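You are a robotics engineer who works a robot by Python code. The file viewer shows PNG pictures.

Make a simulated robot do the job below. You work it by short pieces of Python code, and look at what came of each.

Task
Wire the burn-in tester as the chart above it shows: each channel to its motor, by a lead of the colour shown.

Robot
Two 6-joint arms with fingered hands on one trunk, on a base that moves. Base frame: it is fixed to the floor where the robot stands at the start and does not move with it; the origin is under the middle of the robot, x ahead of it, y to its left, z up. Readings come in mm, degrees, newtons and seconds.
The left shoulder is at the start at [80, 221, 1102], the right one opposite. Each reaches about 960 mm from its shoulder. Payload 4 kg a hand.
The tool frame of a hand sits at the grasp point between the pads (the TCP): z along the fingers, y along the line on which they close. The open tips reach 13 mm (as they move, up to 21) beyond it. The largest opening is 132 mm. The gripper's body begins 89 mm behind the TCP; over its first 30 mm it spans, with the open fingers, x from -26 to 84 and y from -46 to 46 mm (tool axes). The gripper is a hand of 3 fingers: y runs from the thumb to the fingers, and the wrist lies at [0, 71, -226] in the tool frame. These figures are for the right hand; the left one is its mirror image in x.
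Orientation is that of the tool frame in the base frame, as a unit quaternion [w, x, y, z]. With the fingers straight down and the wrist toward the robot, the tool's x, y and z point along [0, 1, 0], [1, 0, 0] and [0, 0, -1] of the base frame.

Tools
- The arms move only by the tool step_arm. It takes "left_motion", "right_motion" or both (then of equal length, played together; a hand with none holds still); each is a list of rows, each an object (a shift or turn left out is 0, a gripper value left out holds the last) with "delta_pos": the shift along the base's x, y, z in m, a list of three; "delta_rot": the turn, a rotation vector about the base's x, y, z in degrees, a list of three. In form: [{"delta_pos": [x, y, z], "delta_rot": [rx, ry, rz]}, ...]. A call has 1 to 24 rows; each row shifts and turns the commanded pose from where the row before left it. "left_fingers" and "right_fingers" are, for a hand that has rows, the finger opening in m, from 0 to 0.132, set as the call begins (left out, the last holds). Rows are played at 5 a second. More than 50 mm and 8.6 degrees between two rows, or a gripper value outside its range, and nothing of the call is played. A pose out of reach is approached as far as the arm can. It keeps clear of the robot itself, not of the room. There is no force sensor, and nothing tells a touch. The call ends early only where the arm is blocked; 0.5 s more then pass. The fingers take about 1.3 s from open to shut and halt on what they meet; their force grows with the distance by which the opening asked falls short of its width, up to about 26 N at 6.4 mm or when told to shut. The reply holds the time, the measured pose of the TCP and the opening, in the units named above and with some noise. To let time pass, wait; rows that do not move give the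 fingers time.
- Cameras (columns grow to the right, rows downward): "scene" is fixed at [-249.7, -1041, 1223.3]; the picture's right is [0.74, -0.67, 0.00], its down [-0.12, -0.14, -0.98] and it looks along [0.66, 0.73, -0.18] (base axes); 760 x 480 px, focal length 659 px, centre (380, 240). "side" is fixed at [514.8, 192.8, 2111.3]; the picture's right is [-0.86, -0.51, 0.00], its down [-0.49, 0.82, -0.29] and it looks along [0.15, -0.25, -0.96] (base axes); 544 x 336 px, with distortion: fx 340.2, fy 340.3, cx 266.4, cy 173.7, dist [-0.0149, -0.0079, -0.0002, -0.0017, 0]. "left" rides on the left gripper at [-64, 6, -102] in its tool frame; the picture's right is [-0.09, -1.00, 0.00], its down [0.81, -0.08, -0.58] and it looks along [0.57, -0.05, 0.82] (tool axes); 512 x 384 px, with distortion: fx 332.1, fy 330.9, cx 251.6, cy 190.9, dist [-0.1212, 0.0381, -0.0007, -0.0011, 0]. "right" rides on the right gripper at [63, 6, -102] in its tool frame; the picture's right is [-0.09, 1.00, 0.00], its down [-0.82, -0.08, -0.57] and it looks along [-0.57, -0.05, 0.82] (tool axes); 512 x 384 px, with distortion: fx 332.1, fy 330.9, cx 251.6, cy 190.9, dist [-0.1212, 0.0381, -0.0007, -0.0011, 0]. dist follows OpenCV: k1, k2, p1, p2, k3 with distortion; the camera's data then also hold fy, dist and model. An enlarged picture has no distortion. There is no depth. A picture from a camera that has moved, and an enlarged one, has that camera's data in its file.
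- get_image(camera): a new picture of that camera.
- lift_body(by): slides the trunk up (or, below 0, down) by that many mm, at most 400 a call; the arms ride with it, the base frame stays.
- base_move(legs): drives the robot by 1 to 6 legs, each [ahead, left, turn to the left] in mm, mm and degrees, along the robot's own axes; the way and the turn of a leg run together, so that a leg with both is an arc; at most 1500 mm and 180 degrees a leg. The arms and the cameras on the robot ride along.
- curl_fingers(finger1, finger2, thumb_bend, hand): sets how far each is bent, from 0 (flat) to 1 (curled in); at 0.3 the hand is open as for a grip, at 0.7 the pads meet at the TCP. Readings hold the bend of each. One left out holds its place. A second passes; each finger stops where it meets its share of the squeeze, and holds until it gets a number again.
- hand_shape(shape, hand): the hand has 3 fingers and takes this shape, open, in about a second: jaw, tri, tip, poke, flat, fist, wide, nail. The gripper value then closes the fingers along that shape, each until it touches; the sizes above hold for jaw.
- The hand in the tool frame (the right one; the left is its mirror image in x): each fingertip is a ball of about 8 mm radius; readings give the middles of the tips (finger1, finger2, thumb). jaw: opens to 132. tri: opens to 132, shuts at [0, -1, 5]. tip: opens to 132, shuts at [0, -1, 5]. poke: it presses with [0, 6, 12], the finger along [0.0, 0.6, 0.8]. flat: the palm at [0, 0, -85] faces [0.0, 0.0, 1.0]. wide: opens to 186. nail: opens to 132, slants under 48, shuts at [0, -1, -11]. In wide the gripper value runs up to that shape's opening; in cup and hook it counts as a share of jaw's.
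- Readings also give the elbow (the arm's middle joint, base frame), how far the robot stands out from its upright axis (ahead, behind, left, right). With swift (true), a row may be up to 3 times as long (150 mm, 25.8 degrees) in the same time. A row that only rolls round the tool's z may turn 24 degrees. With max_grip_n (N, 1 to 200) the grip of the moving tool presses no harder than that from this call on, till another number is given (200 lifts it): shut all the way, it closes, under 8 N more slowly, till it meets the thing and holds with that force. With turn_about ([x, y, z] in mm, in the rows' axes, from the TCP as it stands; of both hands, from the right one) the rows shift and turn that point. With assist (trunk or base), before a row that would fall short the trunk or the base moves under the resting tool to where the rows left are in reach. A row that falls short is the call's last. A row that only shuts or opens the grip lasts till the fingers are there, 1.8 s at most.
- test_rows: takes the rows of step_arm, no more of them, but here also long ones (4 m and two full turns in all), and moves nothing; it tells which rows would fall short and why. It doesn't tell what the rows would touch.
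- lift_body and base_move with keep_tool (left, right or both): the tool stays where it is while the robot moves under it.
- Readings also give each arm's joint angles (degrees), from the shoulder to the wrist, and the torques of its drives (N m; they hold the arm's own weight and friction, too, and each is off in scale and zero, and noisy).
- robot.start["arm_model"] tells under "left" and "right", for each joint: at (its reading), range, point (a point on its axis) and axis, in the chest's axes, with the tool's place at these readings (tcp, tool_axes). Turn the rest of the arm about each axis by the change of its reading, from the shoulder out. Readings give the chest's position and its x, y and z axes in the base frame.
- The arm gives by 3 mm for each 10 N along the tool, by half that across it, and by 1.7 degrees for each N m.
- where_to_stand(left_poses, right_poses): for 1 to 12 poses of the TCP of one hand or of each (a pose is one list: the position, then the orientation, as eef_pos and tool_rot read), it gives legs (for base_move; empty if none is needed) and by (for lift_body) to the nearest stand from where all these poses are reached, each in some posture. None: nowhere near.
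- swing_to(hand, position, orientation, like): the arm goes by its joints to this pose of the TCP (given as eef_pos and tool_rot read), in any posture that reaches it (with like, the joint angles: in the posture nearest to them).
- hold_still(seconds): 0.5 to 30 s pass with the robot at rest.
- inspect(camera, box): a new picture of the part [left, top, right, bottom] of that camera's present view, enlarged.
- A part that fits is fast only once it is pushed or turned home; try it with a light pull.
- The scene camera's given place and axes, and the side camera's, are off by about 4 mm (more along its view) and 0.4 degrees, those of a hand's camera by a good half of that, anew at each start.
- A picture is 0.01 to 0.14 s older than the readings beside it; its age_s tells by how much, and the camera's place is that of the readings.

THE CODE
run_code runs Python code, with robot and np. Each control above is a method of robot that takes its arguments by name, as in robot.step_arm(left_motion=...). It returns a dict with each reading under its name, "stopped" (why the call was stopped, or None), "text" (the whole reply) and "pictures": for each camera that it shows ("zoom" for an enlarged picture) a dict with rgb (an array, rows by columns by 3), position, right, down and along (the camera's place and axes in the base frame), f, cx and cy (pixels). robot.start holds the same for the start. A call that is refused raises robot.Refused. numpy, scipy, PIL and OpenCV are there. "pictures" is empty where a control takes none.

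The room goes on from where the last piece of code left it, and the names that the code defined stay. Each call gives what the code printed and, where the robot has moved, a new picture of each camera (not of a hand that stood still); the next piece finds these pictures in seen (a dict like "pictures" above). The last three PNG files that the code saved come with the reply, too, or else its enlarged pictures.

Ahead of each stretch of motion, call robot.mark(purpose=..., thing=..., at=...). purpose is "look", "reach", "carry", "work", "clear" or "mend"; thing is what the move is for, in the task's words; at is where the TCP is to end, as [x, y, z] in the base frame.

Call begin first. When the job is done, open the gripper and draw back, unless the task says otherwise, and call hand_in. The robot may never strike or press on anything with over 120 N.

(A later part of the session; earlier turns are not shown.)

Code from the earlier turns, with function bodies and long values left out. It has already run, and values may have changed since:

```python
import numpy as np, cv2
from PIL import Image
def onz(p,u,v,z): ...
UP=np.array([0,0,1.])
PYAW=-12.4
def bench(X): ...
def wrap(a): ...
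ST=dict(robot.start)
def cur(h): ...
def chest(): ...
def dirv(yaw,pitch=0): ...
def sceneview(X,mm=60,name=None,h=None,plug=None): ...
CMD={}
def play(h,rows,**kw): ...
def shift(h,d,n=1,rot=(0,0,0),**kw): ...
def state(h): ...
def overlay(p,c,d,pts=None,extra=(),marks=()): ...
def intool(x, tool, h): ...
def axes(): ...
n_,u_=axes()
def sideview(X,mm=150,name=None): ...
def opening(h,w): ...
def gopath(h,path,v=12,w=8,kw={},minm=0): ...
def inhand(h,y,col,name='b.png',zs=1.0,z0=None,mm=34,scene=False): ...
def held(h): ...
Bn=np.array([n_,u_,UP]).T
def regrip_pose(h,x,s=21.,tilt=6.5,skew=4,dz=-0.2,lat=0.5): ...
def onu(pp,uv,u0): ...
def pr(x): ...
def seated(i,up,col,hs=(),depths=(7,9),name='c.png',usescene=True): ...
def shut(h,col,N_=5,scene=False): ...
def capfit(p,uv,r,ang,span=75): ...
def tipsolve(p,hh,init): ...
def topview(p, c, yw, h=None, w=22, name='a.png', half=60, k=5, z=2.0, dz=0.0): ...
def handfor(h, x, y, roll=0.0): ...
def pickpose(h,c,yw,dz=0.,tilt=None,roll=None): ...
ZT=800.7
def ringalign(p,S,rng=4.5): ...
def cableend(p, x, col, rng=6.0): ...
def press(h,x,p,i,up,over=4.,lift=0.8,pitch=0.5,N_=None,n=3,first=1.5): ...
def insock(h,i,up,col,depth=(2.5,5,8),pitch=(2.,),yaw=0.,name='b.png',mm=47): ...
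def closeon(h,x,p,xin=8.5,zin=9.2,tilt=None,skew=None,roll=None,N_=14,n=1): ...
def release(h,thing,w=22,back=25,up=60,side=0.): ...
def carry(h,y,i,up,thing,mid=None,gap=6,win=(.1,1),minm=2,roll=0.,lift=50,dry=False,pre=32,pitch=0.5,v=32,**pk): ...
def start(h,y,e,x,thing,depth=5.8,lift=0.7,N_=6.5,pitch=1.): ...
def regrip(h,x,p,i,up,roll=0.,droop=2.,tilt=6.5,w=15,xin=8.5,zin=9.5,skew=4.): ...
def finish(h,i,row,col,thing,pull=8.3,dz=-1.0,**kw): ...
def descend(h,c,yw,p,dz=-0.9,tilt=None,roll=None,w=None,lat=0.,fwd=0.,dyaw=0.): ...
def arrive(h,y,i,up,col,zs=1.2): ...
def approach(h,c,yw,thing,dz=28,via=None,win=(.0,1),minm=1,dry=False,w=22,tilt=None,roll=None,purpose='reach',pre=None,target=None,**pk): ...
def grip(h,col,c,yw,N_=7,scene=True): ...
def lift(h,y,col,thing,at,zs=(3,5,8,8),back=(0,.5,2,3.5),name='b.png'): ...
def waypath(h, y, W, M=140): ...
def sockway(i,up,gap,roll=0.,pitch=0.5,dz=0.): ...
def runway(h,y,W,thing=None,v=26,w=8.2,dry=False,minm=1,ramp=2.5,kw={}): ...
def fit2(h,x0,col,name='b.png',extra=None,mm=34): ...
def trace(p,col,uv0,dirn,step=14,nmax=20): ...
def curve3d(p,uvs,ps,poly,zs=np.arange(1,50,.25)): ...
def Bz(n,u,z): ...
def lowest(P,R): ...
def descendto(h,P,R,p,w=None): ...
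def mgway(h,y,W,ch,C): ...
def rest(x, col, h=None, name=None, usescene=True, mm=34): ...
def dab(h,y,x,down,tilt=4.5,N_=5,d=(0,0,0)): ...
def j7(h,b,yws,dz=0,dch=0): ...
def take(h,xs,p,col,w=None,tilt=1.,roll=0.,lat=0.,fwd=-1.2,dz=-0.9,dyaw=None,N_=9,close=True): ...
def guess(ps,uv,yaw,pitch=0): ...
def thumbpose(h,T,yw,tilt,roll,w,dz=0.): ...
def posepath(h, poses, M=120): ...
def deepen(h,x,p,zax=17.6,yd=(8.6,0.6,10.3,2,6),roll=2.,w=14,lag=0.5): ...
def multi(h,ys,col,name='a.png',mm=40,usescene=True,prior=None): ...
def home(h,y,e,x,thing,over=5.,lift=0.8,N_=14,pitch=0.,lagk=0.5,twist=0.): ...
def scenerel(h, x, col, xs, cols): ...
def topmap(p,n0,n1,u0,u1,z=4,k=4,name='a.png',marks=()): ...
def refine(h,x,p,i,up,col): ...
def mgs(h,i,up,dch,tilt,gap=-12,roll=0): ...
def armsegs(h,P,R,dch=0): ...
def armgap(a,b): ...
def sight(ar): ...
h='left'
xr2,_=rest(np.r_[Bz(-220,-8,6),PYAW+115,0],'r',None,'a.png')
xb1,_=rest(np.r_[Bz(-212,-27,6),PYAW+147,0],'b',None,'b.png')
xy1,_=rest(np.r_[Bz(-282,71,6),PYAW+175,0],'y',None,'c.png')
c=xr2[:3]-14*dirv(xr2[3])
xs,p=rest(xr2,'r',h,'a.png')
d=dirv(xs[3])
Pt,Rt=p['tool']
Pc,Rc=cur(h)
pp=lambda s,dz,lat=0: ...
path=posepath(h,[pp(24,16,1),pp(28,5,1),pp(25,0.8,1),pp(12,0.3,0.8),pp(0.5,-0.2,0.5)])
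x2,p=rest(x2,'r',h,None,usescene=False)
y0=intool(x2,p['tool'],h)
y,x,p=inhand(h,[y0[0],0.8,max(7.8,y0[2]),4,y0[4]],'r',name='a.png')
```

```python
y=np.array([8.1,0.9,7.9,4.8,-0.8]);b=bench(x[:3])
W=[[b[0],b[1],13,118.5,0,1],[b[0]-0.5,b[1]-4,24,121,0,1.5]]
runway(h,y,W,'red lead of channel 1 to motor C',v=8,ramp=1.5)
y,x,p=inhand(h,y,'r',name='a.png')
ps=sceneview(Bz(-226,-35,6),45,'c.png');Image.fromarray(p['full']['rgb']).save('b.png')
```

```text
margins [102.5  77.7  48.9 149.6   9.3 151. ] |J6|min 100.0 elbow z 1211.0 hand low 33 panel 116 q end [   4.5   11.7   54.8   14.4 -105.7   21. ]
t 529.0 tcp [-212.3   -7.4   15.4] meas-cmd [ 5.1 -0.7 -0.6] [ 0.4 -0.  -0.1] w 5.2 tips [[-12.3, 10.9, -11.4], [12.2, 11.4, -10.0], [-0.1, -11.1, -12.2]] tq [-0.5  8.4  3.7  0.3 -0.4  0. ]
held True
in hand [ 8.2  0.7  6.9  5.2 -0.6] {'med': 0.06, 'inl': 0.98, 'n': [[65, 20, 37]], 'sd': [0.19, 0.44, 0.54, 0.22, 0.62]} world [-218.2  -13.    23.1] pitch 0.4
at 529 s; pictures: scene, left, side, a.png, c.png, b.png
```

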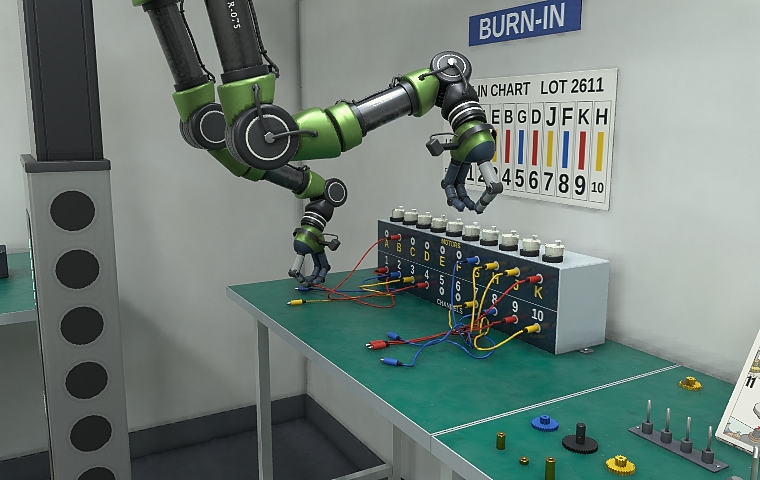

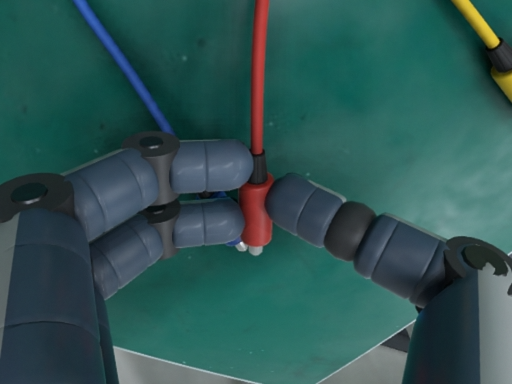

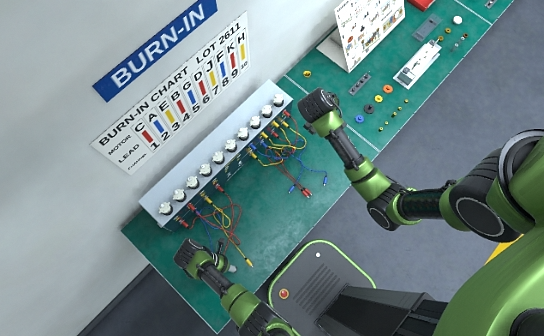

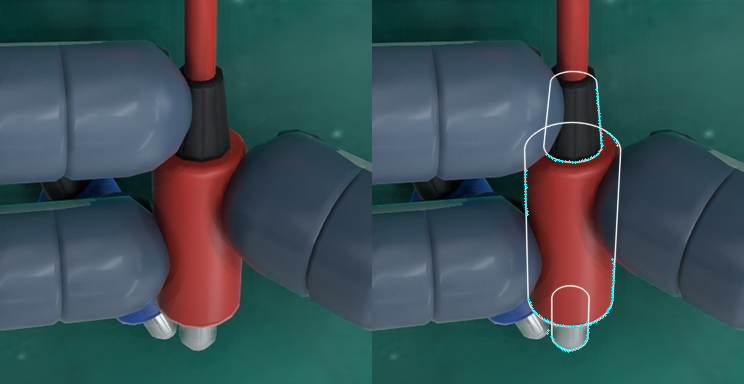

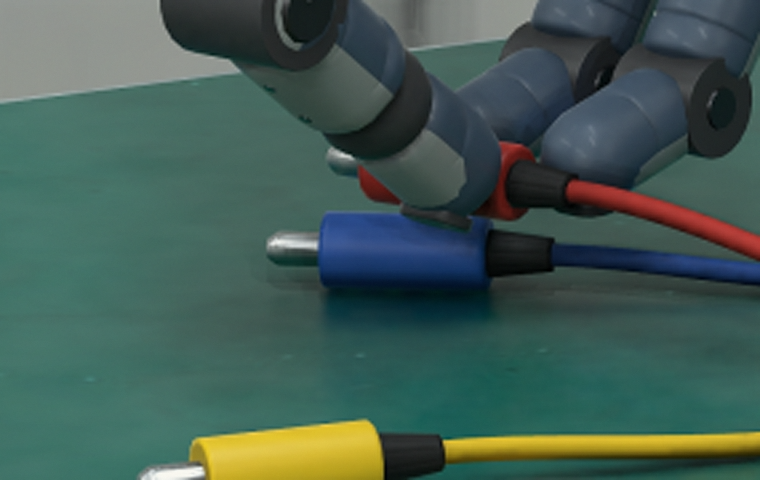

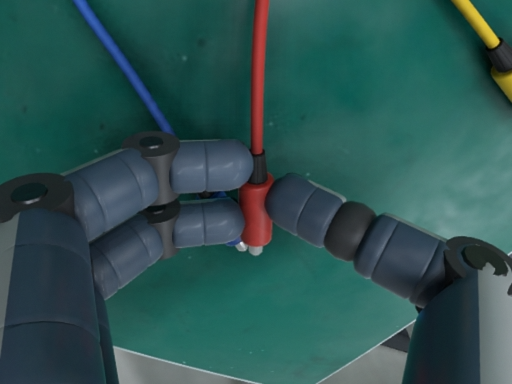

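```python
best=[]
uvp=onz(p,163,330,ZT+6);print('pin tip by hand camera',bench(uvp))
for g in ([-214,-28],[-213,-31],[-211,-29]):
    try: xx,_=rest(np.r_[Bz(*g,6),PYAW+147,0],'b',h,'b.png');best.append(xx)
    except Exception as ex: print(ex)
```

```text
pin tip by hand camera [-222.3  -53.5    8.7]
[-213.1  -32.4    7.5] yaw 136.0 pitch -7.3 0.12 0.78 [[2, 13, 8]] [0.19, 0.26, 0.2, 0.81, 0.78]
[-215.1  -29.5    6.9] yaw 128.9 pitch -4.3 0.1 0.92 [[66, 12, 52]] [0.33, 0.58, 0.15, 1.49, 0.44]
[-215.5  -34.8    6. ] yaw 145.5 pitch 0.2 0.04 0.98 [[23, 16, 11]] [0.1, 0.21, 0.15, 0.41, 0.51]
[-215.3  -29.7    6.8] yaw 130.7 pitch -3.9 0.08 0.89 [[69, 19, 52]] [0.32, 0.47, 0.14, 1.02, 0.3]
[-215.1  -33.4    9.4] yaw 149.6 pitch 17.4 0.1 0.75 [[7, 11, 2]] [0.28, 2.64, 4.14, 9.91, 23.87]
[-214.2  -27.1    7.3] yaw 118.5 pitch -6.4 0.06 0.88 [[54, 13, 49]] [0.33, 0.45, 0.13, 0.62, 0.28]
at 529 s; pictures: b.png
```

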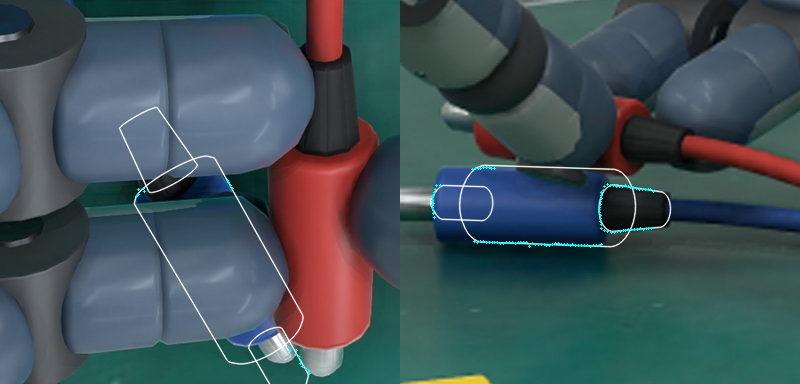

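```python
xb1h=best[1];y=np.array([8.0,0.7,7.4,5.2,-0.8])
Pt,Rt=p['tool'];bias=(Pt-CMD[h][0])@Bn;print(bias)
tb=bench(xb1h[:3])
W=[[tb[0]-3.5,tb[1]+0.3,24,133,0,2]]
runway(h,y,W,'red lead of channel 1 to motor C',v=8,w=5,ramp=1.5)
y,x,p=inhand(h,y,'r',name='a.png');print(wrap(x[3]-PYAW))
im=overlay(p,xb1h[:3],dirv(xb1h[3],xb1h[4]));Image.fromarray(cv2.resize(np.hstack([p['rgb'][:,130:-130],im[:,130:-130]]),None,fx=2,fy=2,interpolation=cv2.INTER_CUBIC)).save('b.png')
print(intool(xb1h,p['tool'],h));sceneview(x[:3]-5*UP,30,'c.png');
```

```text
[3.3 0.7 0.1]
margins [ 97.4  77.6  52.4 145.2   9.4 145.1] |J6|min 104.0 elbow z 1211.0 hand low 53 panel 118 q end [   9.6   11.9   54.4   18.8 -104.3   26.9]
t 530.3 tcp [-210.4  -27.    14.5] meas-cmd [ 3.4  1.5 -2. ] [0.2 0.1 0.2] w 5.2 tips [[-12.3, 10.9, -11.4], [12.2, 11.4, -10.0], [-0.1, -11.1, -12.2]] tq [-0.4  9.2  3.7  0.3 -0.3  0. ]
held True
in hand [ 8.2  0.7  6.7  5.  -0.6] {'med': 0.05, 'inl': 0.98, 'n': [[67, 19, 37]], 'sd': [0.27, 0.38, 0.53, 0.22, 0.61]} world [-216.4  -33.4   21.9] pitch 0.3
132.8292552148372
[ 8.6 -1.4 -9.  17.7 -1.1]
at 530 s; pictures: scene, left, side, a.png, b.png, c.png
```

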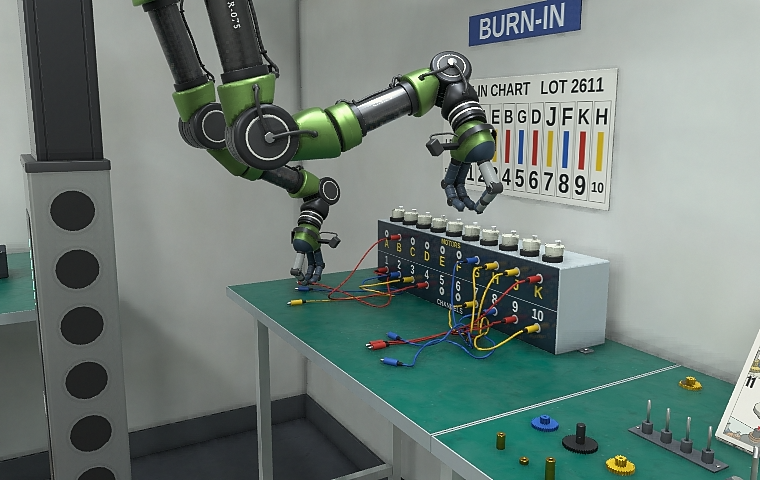

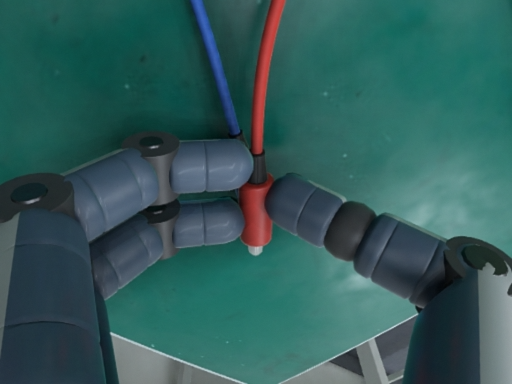

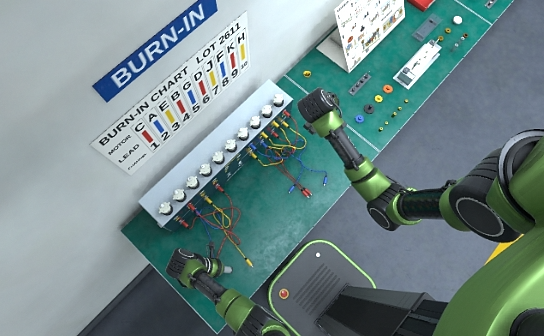

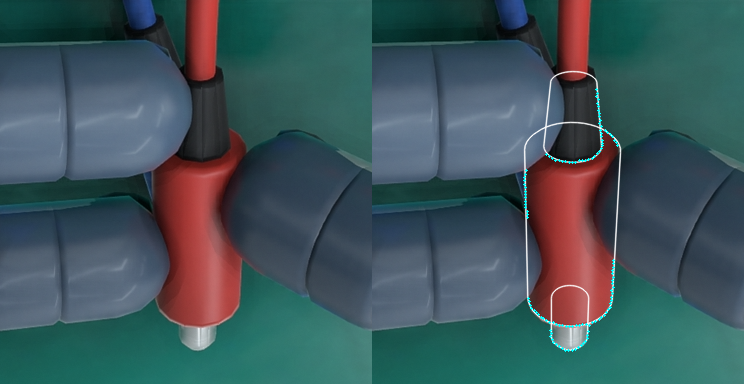

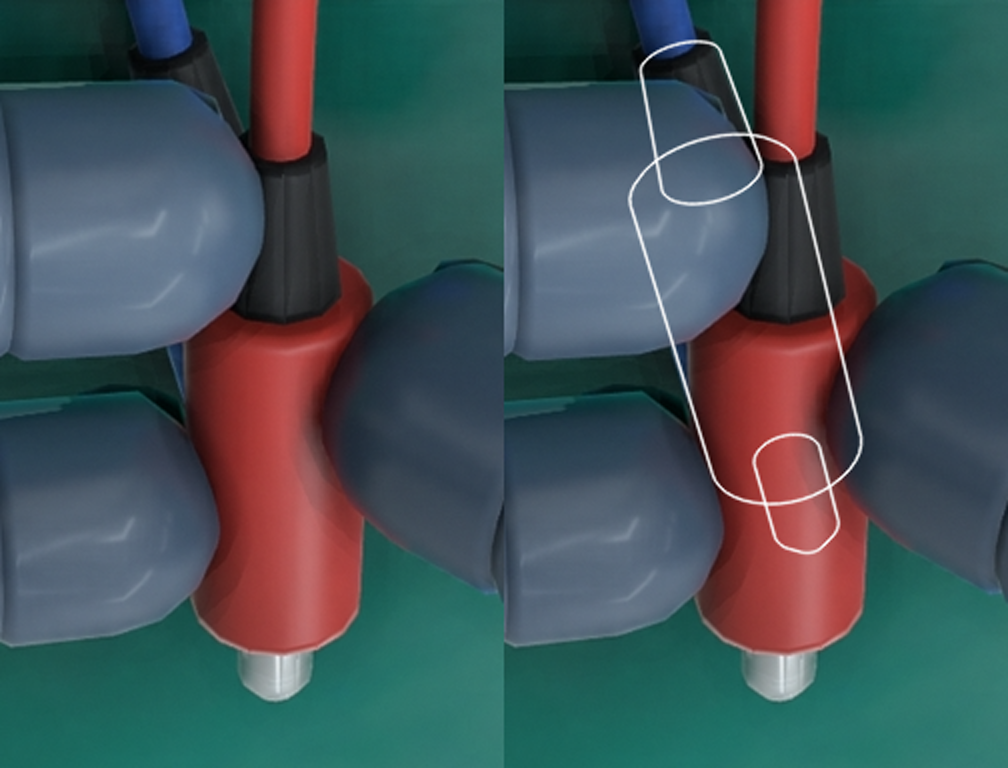

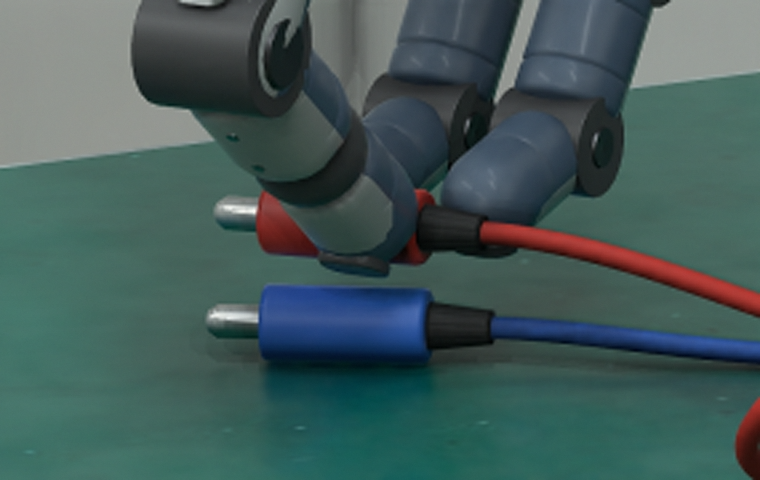

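```python
robot.mark(purpose='work',thing='red plug for motor C (seat it deeper in the fingers)',at=(cur(h)[0]-7*UP).round().tolist())
d=dirv(x[3]);rt=np.cross(d,UP)
play(h,[{'delta_pos':list(v/1000)} for v in (2.0*rt-1.6*UP,0.4*rt-3.0*UP)]);state(h)
y,x,p=inhand(h,y,'r',name=None)
im=overlay(p,xb1h[:3],dirv(xb1h[3],xb1h[4]));Image.fromarray(cv2.resize(np.hstack([p['rgb'][:,130:-130],im[:,130:-130]]),None,fx=2,fy=2,interpolation=cv2.INTER_CUBIC)).save('b.png')
print(intool(xb1h,p['tool'],h));sceneview(x[:3]-5*UP,30,'c.png');
```

```text
t 531.1 tcp [-208.2  -30.7   12.4] meas-cmd [ 3.9 -0.6  0.5] [ 0.3  0.  -0.1] w 5.2 tips [[-12.3, 10.9, -11.4], [12.2, 11.4, -10.0], [-0.1, -11.1, -12.2]] tq [-0.5  9.1  3.5  0.2 -0.3 -0.1]
in hand [ 8.7  0.8  6.2  5.1 -0.2] {'med': 0.05, 'inl': 0.99, 'n': [[66, 20, 29]], 'sd': [0.28, 0.39, 0.54, 0.24, 0.61]} world [-214.9  -36.2   18. ] pitch 0.8
[ 7.8  1.7 -5.8 17.6 -1.2]
at 531 s; pictures: scene, left, side, b.png, c.png
```

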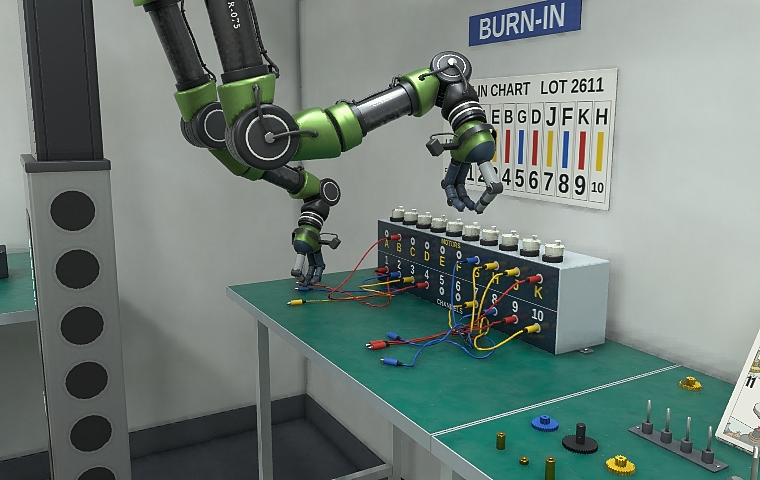

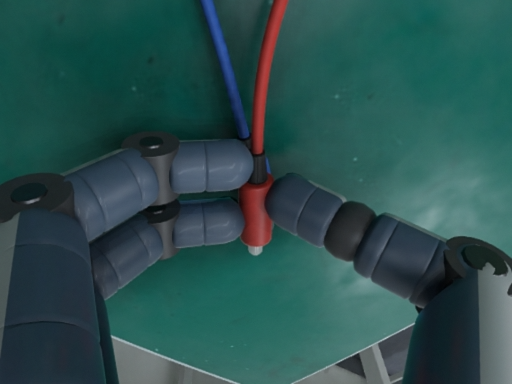

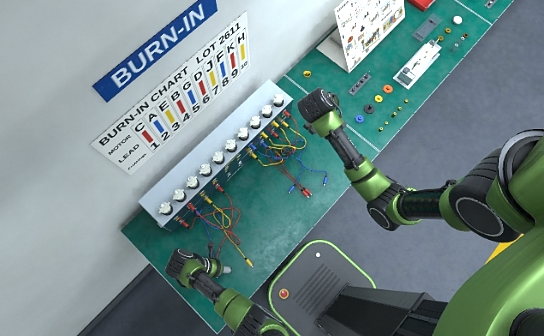

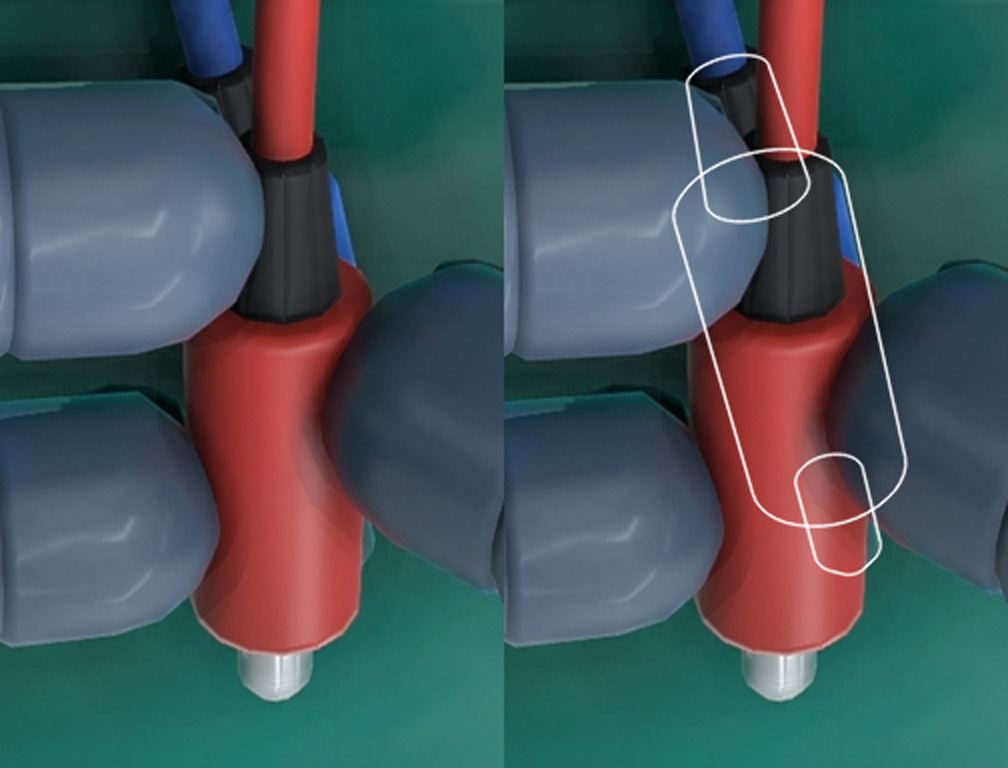

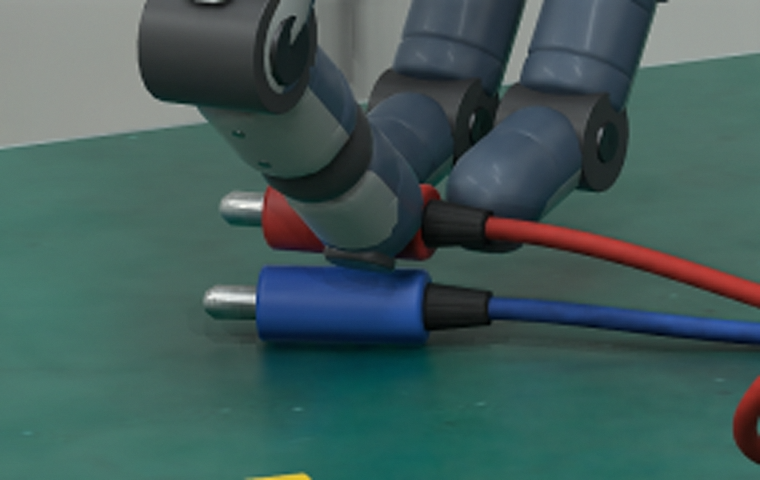

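```python
shift(h,-1.7*UP,1);state(h)
y,x,p=inhand(h,[8.0,0.8,7.3,5.1,-0.8],'r',name=None,zs=0.4)
x2=deepen(h,x,p,zax=18,yd=(8.7,0.6,10.3,3.5,2.5),w=12,lag=0.3)
y,x,p=multi(h,[intool(x2,cur(h),h),[9,0,10.5,-3,-3]],'r',name='a.png',mm=34)
```

```text
t 531.7 tcp [-208.7  -30.3    9.8] meas-cmd [ 3.4 -0.2 -0.4] [ 0.3  0.  -0.1] w 5.2 tips [[-12.3, 10.9, -11.4], [12.2, 11.4, -10.0], [-0.1, -11.1, -12.2]] tq [-0.6  9.3  3.6  0.3 -0.3 -0.1]
in hand [ 8.   0.7  7.1  5.  -0.9] {'med': 0.06, 'inl': 0.97, 'n': [[65, 19, 25]], 'sd': [0.19, 0.27, 0.35, 0.28, 0.5]} world [-215.4  -35.9   16.9] pitch -0.0
shift [ 0.2  0.3 -3.2] [1.5 0.8 1.5] target tcp z 7.3
t 533.3 tcp [-208.5  -30.5    8. ] meas-cmd [ 3.3 -0.7  1. ] [ 0.3  0.1 -0.1] w 12.9 tips [[-11.5, 14.0, -11.1], [12.4, 13.8, -11.3], [-0.1, -14.2, -11.9]] tq [-0.6  9.4  3.6  0.3 -0.4  0. ]
[-213.2  -34.    18. ] yaw 123.9 pitch 1.9 0.1 0.87 [[82, 20, 43], [8, 16, 17]] in hand [ 7.1  0.7 10.  -5.4 -0.4]
at 533 s; pictures: scene, left, side, a.png
```

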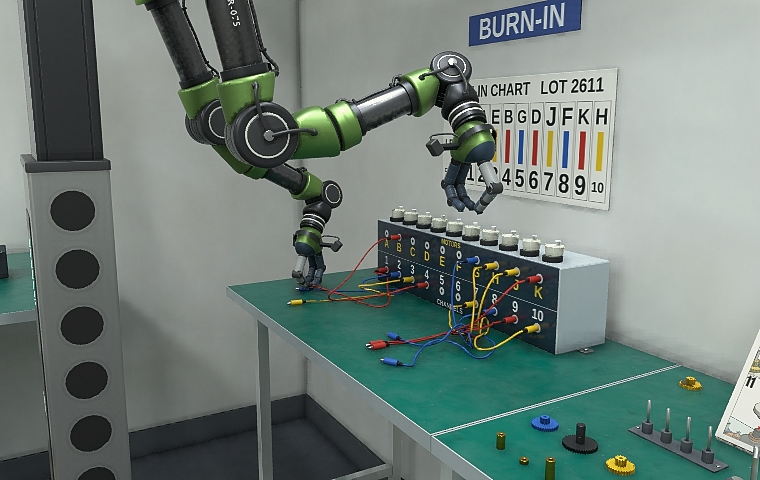

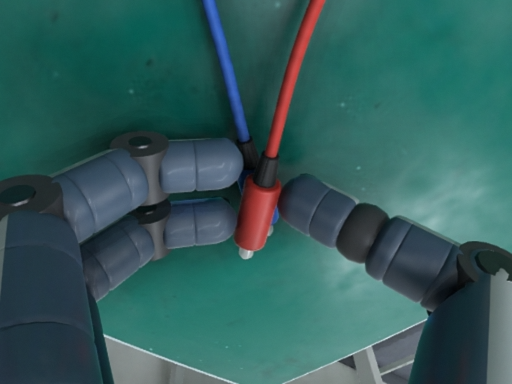

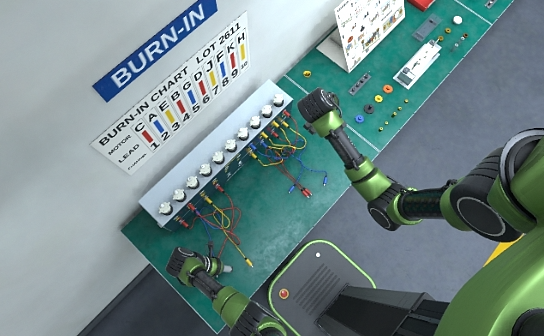

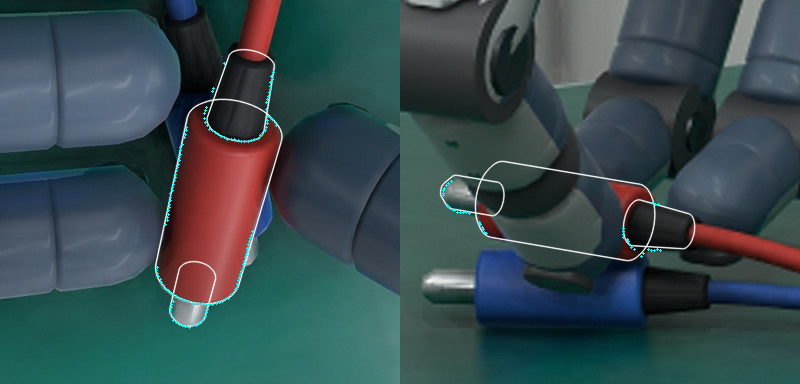

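```python
d=dirv(x[3]+8)
play(h,[{'delta_pos':list((-2.0*d-0.7*UP)/1000)},{'delta_pos':[0,0,0]}]);state(h)
y,x,p=multi(h,[[8.7,0.7,10.3,-5,-1]],'r',name=None,mm=34)
if y[0]>7.8 and 9.2<y[2]<11.2:
    shift(h,0*UP,1,max_grip_n=13,**opening(h,0));state(h)
    y,x,p=multi(h,[[y[0],0.8,10.2,4.5,-2]],'r',name='a.png',mm=34)
    ft=np.array(ST[h+'_fingertips']);print([round(y[2]+(t[0]-y[0])*np.tan(np.radians(y[4]))+t[2],1) for t in ft])
```

```text
t 534.0 tcp [-206.3  -28.7    6.5] meas-cmd [ 4.2 -0.4  0.2] [0.3 0.1 0. ] w 12.9 tips [[-11.5, 14.0, -11.1], [12.4, 13.8, -11.3], [-0.1, -14.2, -11.9]] tq [-0.9  9.2  4.   0.3 -0.5  0. ]
[-212.8  -32.8   17.6] yaw 125.2 pitch 2.9 0.08 0.95 [[79, 20, 47], [4, 4, 15]] in hand [ 7.1  0.5 11.6 -4.   0.5]
at 534 s; pictures: scene, side, 1576_zoom.png, 1577_zoom.png
```

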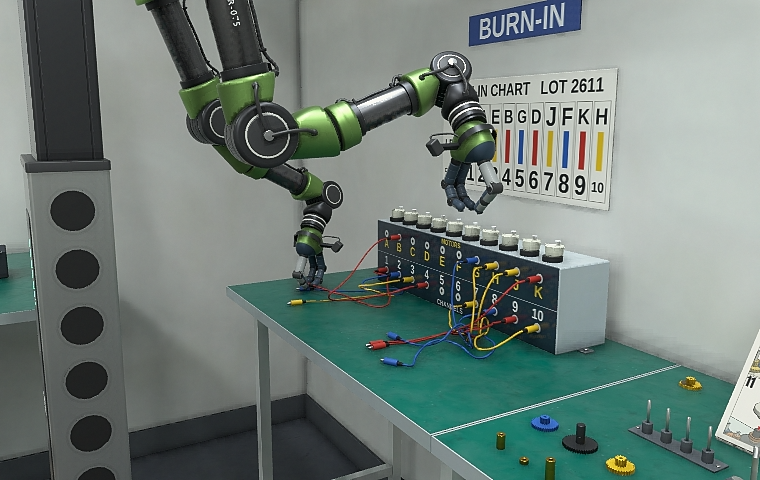

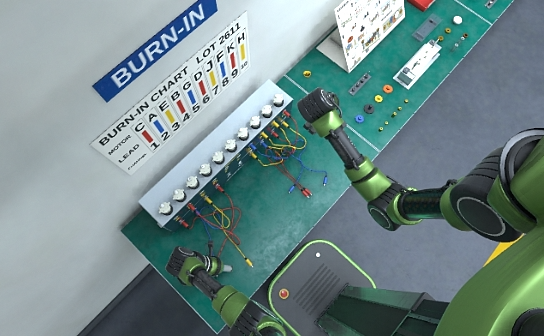

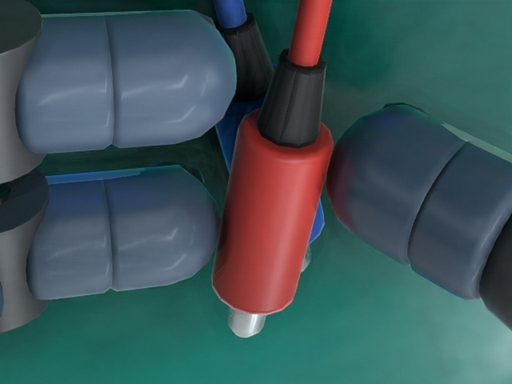

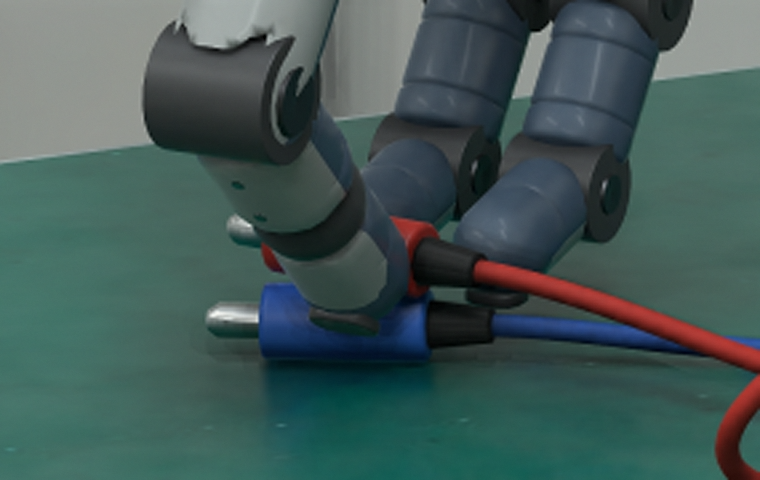

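```python
shift(h,0.5*UP-0.5*d,1,max_grip_n=13,**opening(h,0));state(h)
y,x,p=multi(h,[[8,0.8,10.5,4.5,-1]],'r',name='a.png',mm=34)
ft=np.array(ST[h+'_fingertips']);print([round(y[2]+(t[0]-y[0])*np.tan(np.radians(y[4]))+t[2],1) for t in ft])
y1_,x,p=inhand(h,y,'r',name='b.png',zs=1,z0=10.5)
```

```text
t 534.9 tcp [-206.7  -28.7    6.4] meas-cmd [ 3.5 -0.7 -0.4] [0.3 0.1 0. ] w 7.2 tips [[-12.7, 9.8, -11.1], [11.7, 10.6, -11.1], [-0.1, -11.5, -13.1]] tq [-0.9 10.1  3.8  0.3 -0.4 -0. ]
[-212.8  -32.1   18.7] yaw 132.5 pitch 0.8 0.09 0.92 [[68, 18, 34], [16, 23, 3]] in hand [ 6.4  0.8 12.9  3.2 -1.8]
[np.float64(2.4), np.float64(1.7), np.float64(0.0)]
in hand [ 8.4  1.  10.9  3.2  0.3] {'med': 0.04, 'inl': 0.98, 'n': [[68, 19, 32]], 'sd': [0.3, 0.42, 0.51, 0.22, 0.62]} world [-214.3  -33.4   16.8] pitch 2.9
at 535 s; pictures: scene, left, side, a.png, b.png
```

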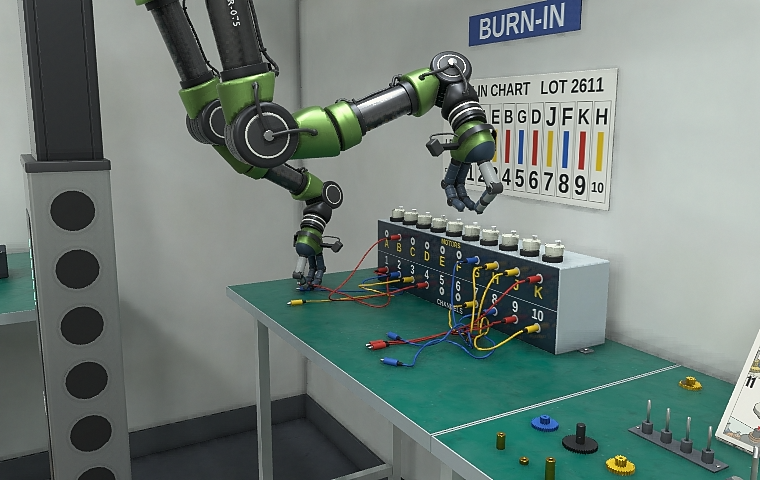

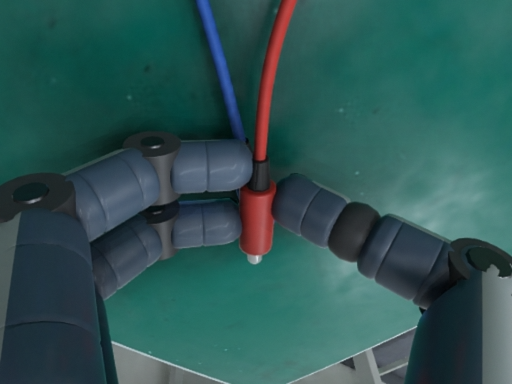

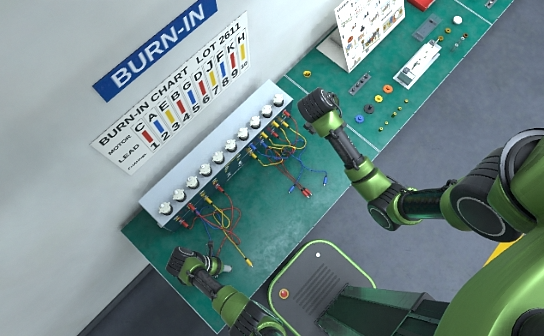

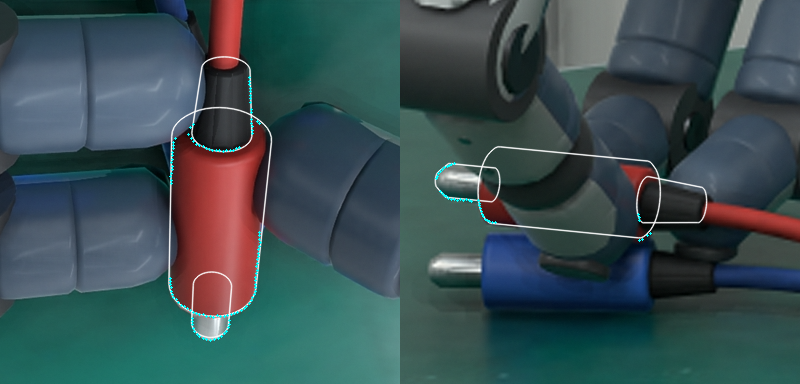

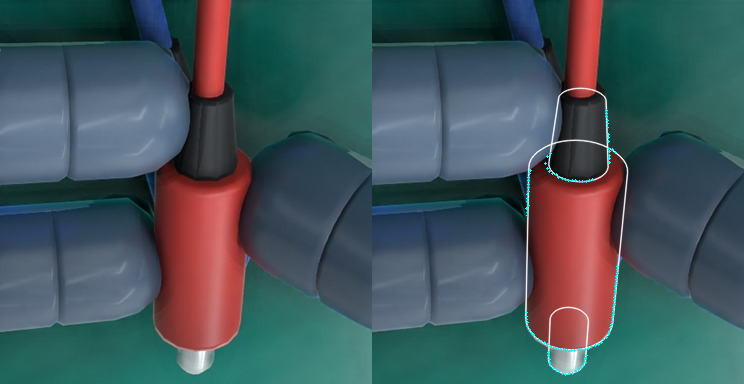

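```python
y=np.array([8.0,1.0,11.3,3.2,-0.2]);ch,C=chest()
Wb=[[-212,-31,34,130,1.5],[-200,-5,60,100,1],[-178,40,95,62,1],[-135,95,125,28,1],[-85,124,138,6,1]]
for rl in (-20,-10,0,10,20):
    print(rl,mgway(h,y,[w+[rl] for w in Wb],ch,C))
print(mgway(h,y,[sockway(3,1,26,dz=2),sockway(3,1,7),sockway(3,1,-14)],ch,C))
```

```text
-20 [(24, -90, 35), (17, -97, 10), (13, -101, -21), (16, -98, -51), (23, -91, -70)]
-10 [(16, -98, 31), (8, -106, 9), (5, -109, -21), (9, -105, -48), (19, -95, -67)]
0 [(11, -103, 28), (2, -112, 8), (-1, -116, -20), (4, -110, -46), (15, -99, -63)]
10 [(8, -106, 24), (0, -115, 6), (-4, -119, -19), (0, -114, -44), (12, -102, -59)]
20 [None, None, (-2, -117, -16), (0, -114, -39), (11, -103, -52)]
[(22, -92, -66), (26, -88, -65), (25, -83, -62)]
at 535 s; pictures: none, as the robot has not moved
```

```python
W=[w+[r] for w,r in zip(Wb,(0,-10,-14,-10,-3))]+[sockway(3,1,26,dz=2,pitch=1.5),sockway(3,1,8.5,pitch=1.5)]
runway(h,y,W,dry=True,v=20)
runway(h,y,W,'red lead of channel 1 to motor C',v=20)
y,e,p,x=arrive(h,y,3,1,'r')
sceneview(Bz(-130,100,60),170,'c.png');
```

```text
margins [ 84.1  68.7  41.  126.    8.3 105.3] |J6|min 89.0 elbow z 1200.0 hand low 44 panel 18 q end [-21.9  31.9  43.  -38.  -88.9 -65. ]
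22 rows; J6 [-101.0, -106.0, -106.0, -106.0, -107.0, -107.0, -106.0, -104.0, -100.0, -94.0, -89.0] J4 [48.0, 62.0, 72.0, 78.0, 80.0, 79.0, 77.0, 72.0, 65.0, 56.0, 43.0] J7 [28.0, 24.0, 7.0, -9.0, -22.0, -34.0, -45.0, -55.0, -63.0, -67.0, -65.0]
margins [ 84.1  68.7  41.  126.    8.3 105.3] |J6|min 89.0 elbow z 1200.0 hand low 44 panel 18 q end [-21.9  31.9  43.  -38.  -88.9 -65. ]
t 540.7 tcp [-33.  129.  121.6] meas-cmd [ 3.6 -0.2 -0.7] [-0.4 -0.2  0.2] w 6.7 tips [[-12.7, 9.8, -11.1], [11.7, 10.6, -11.1], [-0.1, -11.5, -13.1]] tq [-1.4 14.   4.7 -0.2 -0.1 -0.1]
held True
hole r 3.24 38 pose off [0.2 0.2 0.2] ring [9.37, 0.17, 0.01] 105 depth by ring -2.4
hand  in hand [ 8.   0.5 11.4  3.1 -0.4] tip-socket [-5.  -0.1  0.3] yaw 0.2 pitch 1.5 0.05 0.99 [[58, 16, 35]]
joint in hand [ 8.   0.5 11.5  3.1 -0.4] tip-socket [-5.  -0.1  0.4] yaw 0.1 pitch 1.5 0.05 0.99 [[58, 17, 35], [0, 0, 0]]
bias [ 3.6 -0.5 -0.5]
at 541 s; pictures: scene, left, side, b.png, c.png
```

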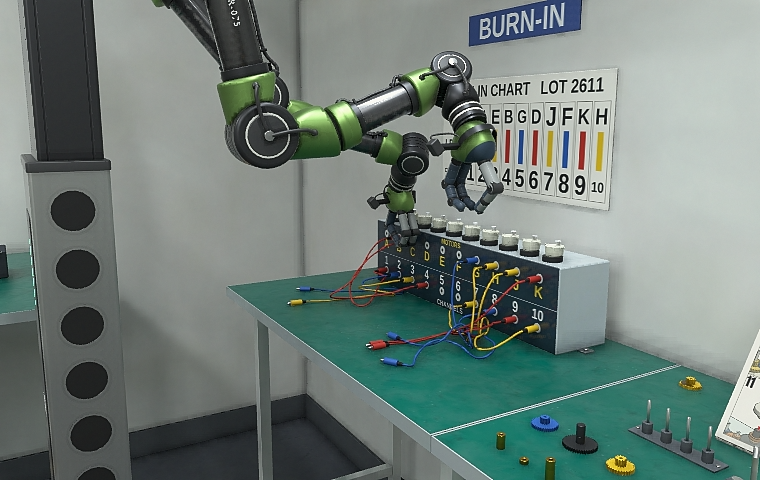

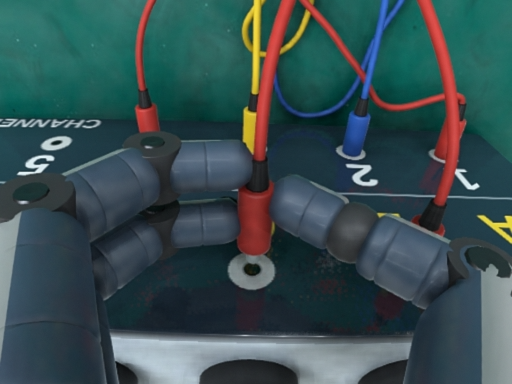

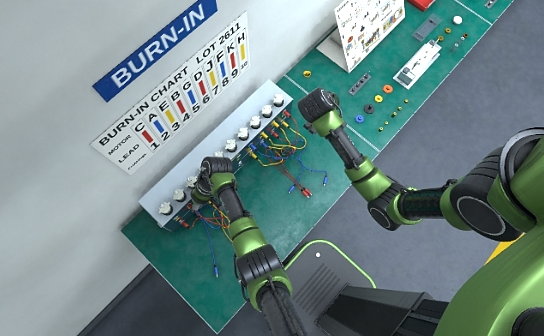

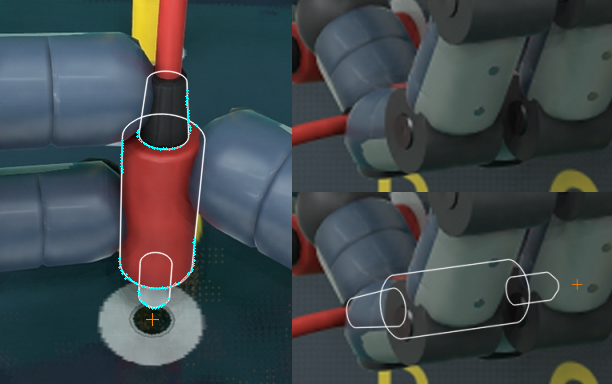

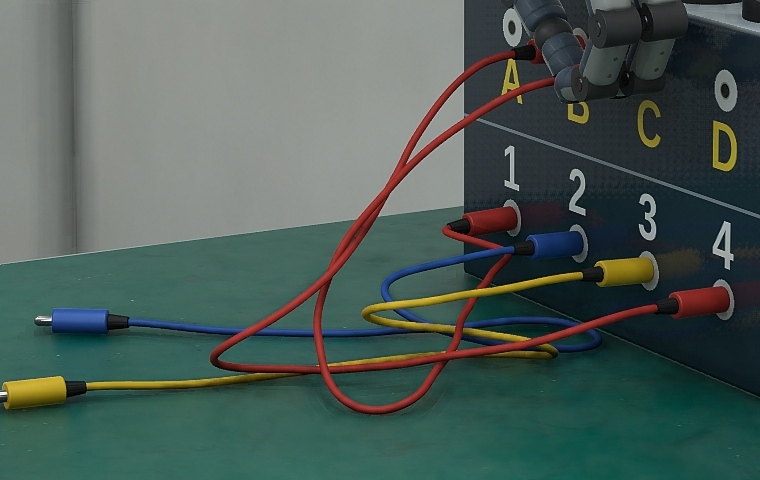

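```python
home(h,y,e,x,'red plug into motor C',over=5.0,lagk=0.3,pitch=1.,lift=0.6)
x,e,p=insock(h,3,1,'r',depth=[5,8,9],pitch=[0,3])
```

```text
t 542.2 tcp [-19.  128.7 120.5] meas-cmd [-3.4 -0.5 -2. ] [-0.1 -0.1  0.2] w 6.7 tips [[-12.7, 9.8, -11.1], [11.7, 10.6, -11.1], [-0.1, -11.5, -13.1]] tq [ 1.5 20.1  6.7 -0.9  2.2  1.1]
boot end [-36.7   0.2  -2. ] [0.1, 0.1] -> gap 1.4 yaw 0.3 pitch 3.1
face-socket [-0.8 -0.   0. ] yaw 0.1 pitch 3.0 in hand [ 6.9  0.4 11.6  3.1  1.2] axis over tips [ 0.   0.6 -1.7] 0.08 0.96 [[46, 0, 38]] ring 14 off [-0.4 -0.1 -0.4]
at 542 s; pictures: scene, left, side, b.png
```

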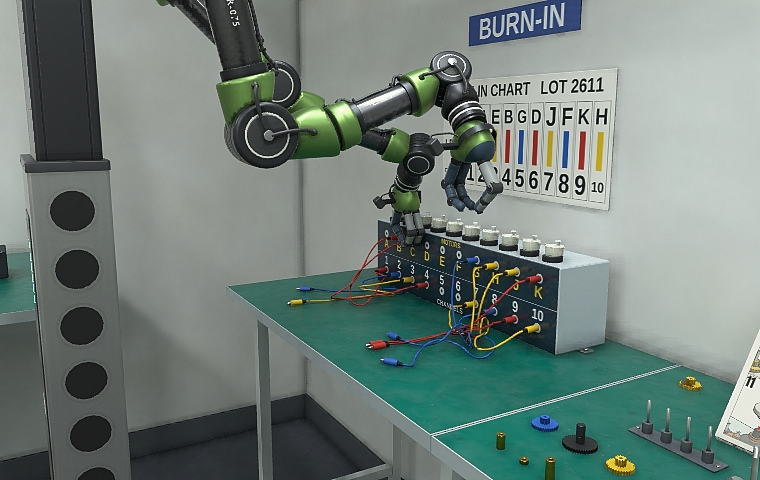

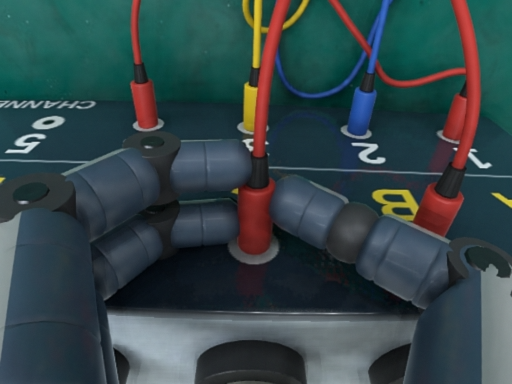

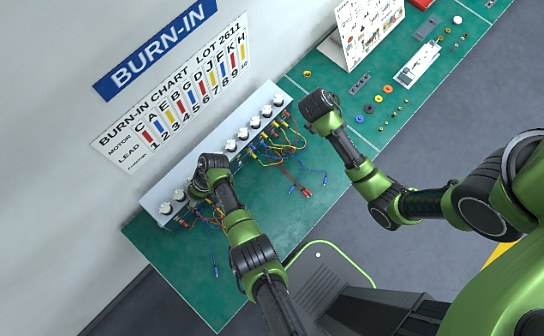

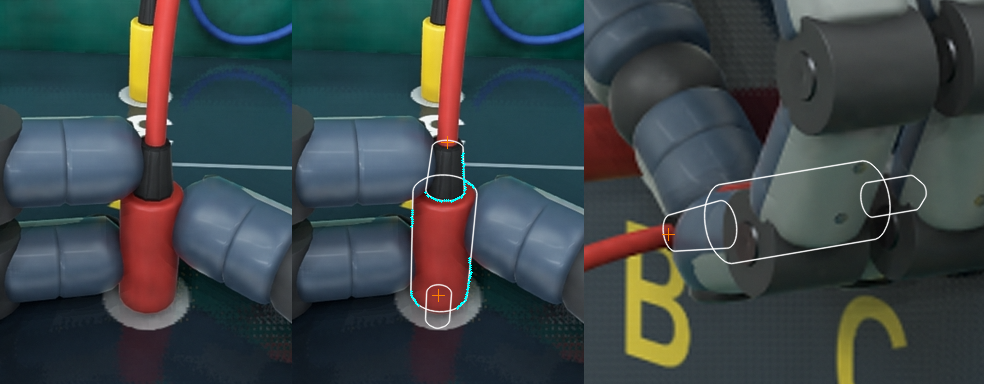

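```python
shift(h,1.2*n_+1.9*UP,2);state(h)
x,e,p=insock(h,3,1,'r',depth=[8,9],pitch=[0,2])
```

```text
t 543.0 tcp [-17.1 128.1 121.3] meas-cmd [-2.7 -1.2 -3.1] [-0.1 -0.1  0.2] w 6.6 tips [[-12.7, 9.8, -11.1], [12.1, 11.4, -10.2], [-0.2, -10.9, -13.3]] tq [ 2.5 21.8  7.8 -1.2  2.2  1.2]
boot end [-36.4   0.   -0.4] [0.0, 0.0] -> gap 1.1 yaw 0.0 pitch 0.6
face-socket [-0.4  0.2  0.1] yaw -0.7 pitch 0.5 in hand [ 6.4  0.1 11.3  2.2 -1.2] axis over tips [ 0.6  1.  -1.9] 0.09 0.99 [[48, 0, 35]] ring 14 off [ 0.3 -0.6  0.3]
at 543 s; pictures: scene, side, b.png
```

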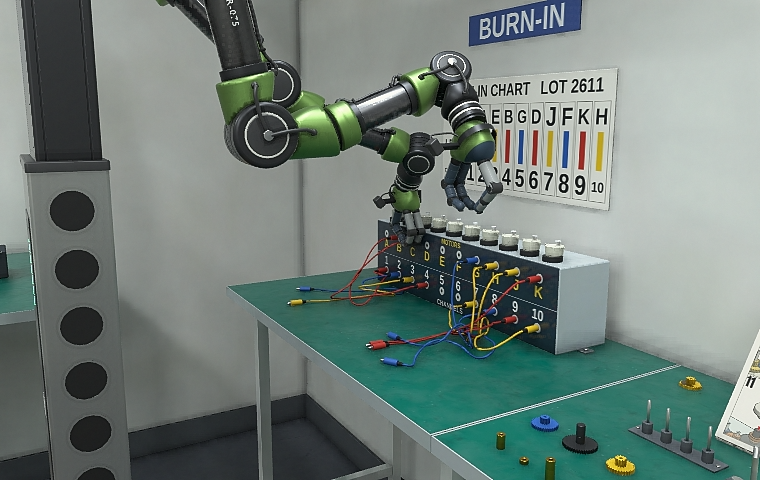

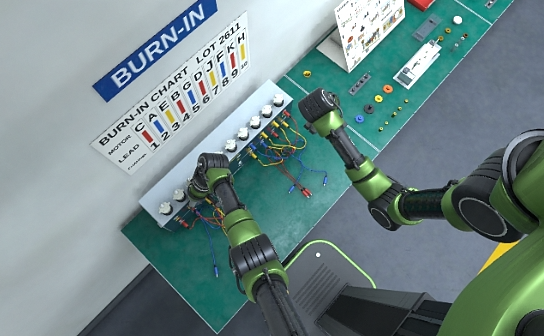

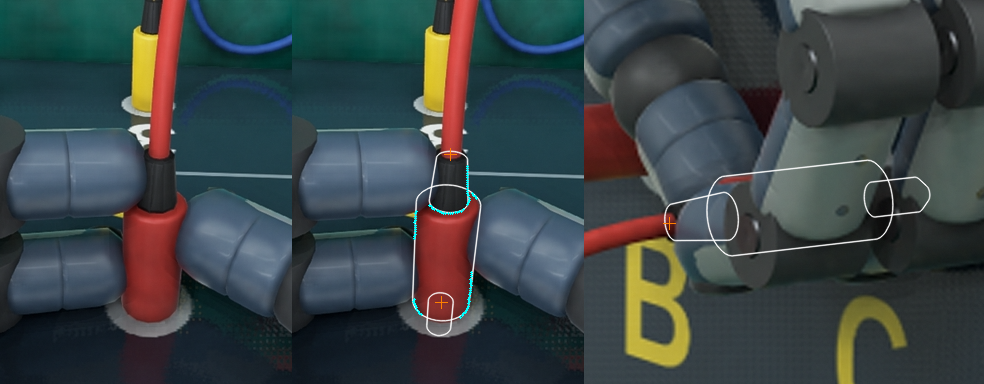

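```python
x,e,p=finish(h,3,1,'r','red plug in motor C',pull=7.0,dz=-2.4,back=42,up=38,side=0,w=20)
seated(3,1,'r',[h],name='c.png');
ps=sideview(Bz(-180,60,5),260,None);topmap(ps,-380,10,-100,260,z=4,k=2.2,name='b.png')
xb1,_=rest(np.r_[Bz(-214,-32,6),PYAW+145,0],'b',None,'a.png')
xy1,_=rest(xy1,'y',None,None)
```

```text
t 543.9 tcp [-19.3 129.5 123. ] meas-cmd [2.1 0.2 1. ] [-0.3 -0.3  0.2] w 6.5 tips [[-12.7, 9.8, -11.1], [12.1, 11.4, -10.2], [-0.2, -10.9, -13.3]] tq [-0.7 16.   4.5 -0.4  0.3  0.3]
boot end [-36.7  -0.1  -0.2] [0.2, 0.2] -> gap 1.4 yaw -0.1 pitch 0.3
face-socket [-1.   0.1  0.2] yaw -0.6 pitch 0.6 in hand [ 7.1  0.1 11.3  2.4 -1.3] axis over tips [ 0.6  1.  -1.9] 0.11 0.85 [[45, 0, 33]] ring 13 off [-0.2  0.6 -0.2]
NOT FLUSH AFTER PULL
3 1 r face-socket [-0.1 -0.1  0. ] yaw -0.3 pitch 0.2 0.07 0.99 [[44, 0, 34], [0, 0, 0]]
[-212.9  -31.3    6. ] yaw 145.5 pitch -0.2 0.07 0.87 [[149, 42, 55]] [0.32, 0.46, 0.14, 1.08, 0.33]
[-279.8   71.7    6.1] yaw 175.1 pitch 0.3 0.08 0.9 [[151, 58, 26]] [0.33, 0.44, 0.15, 1.11, 0.36]
at 544 s; pictures: scene, side, c.png, b.png, a.png
```

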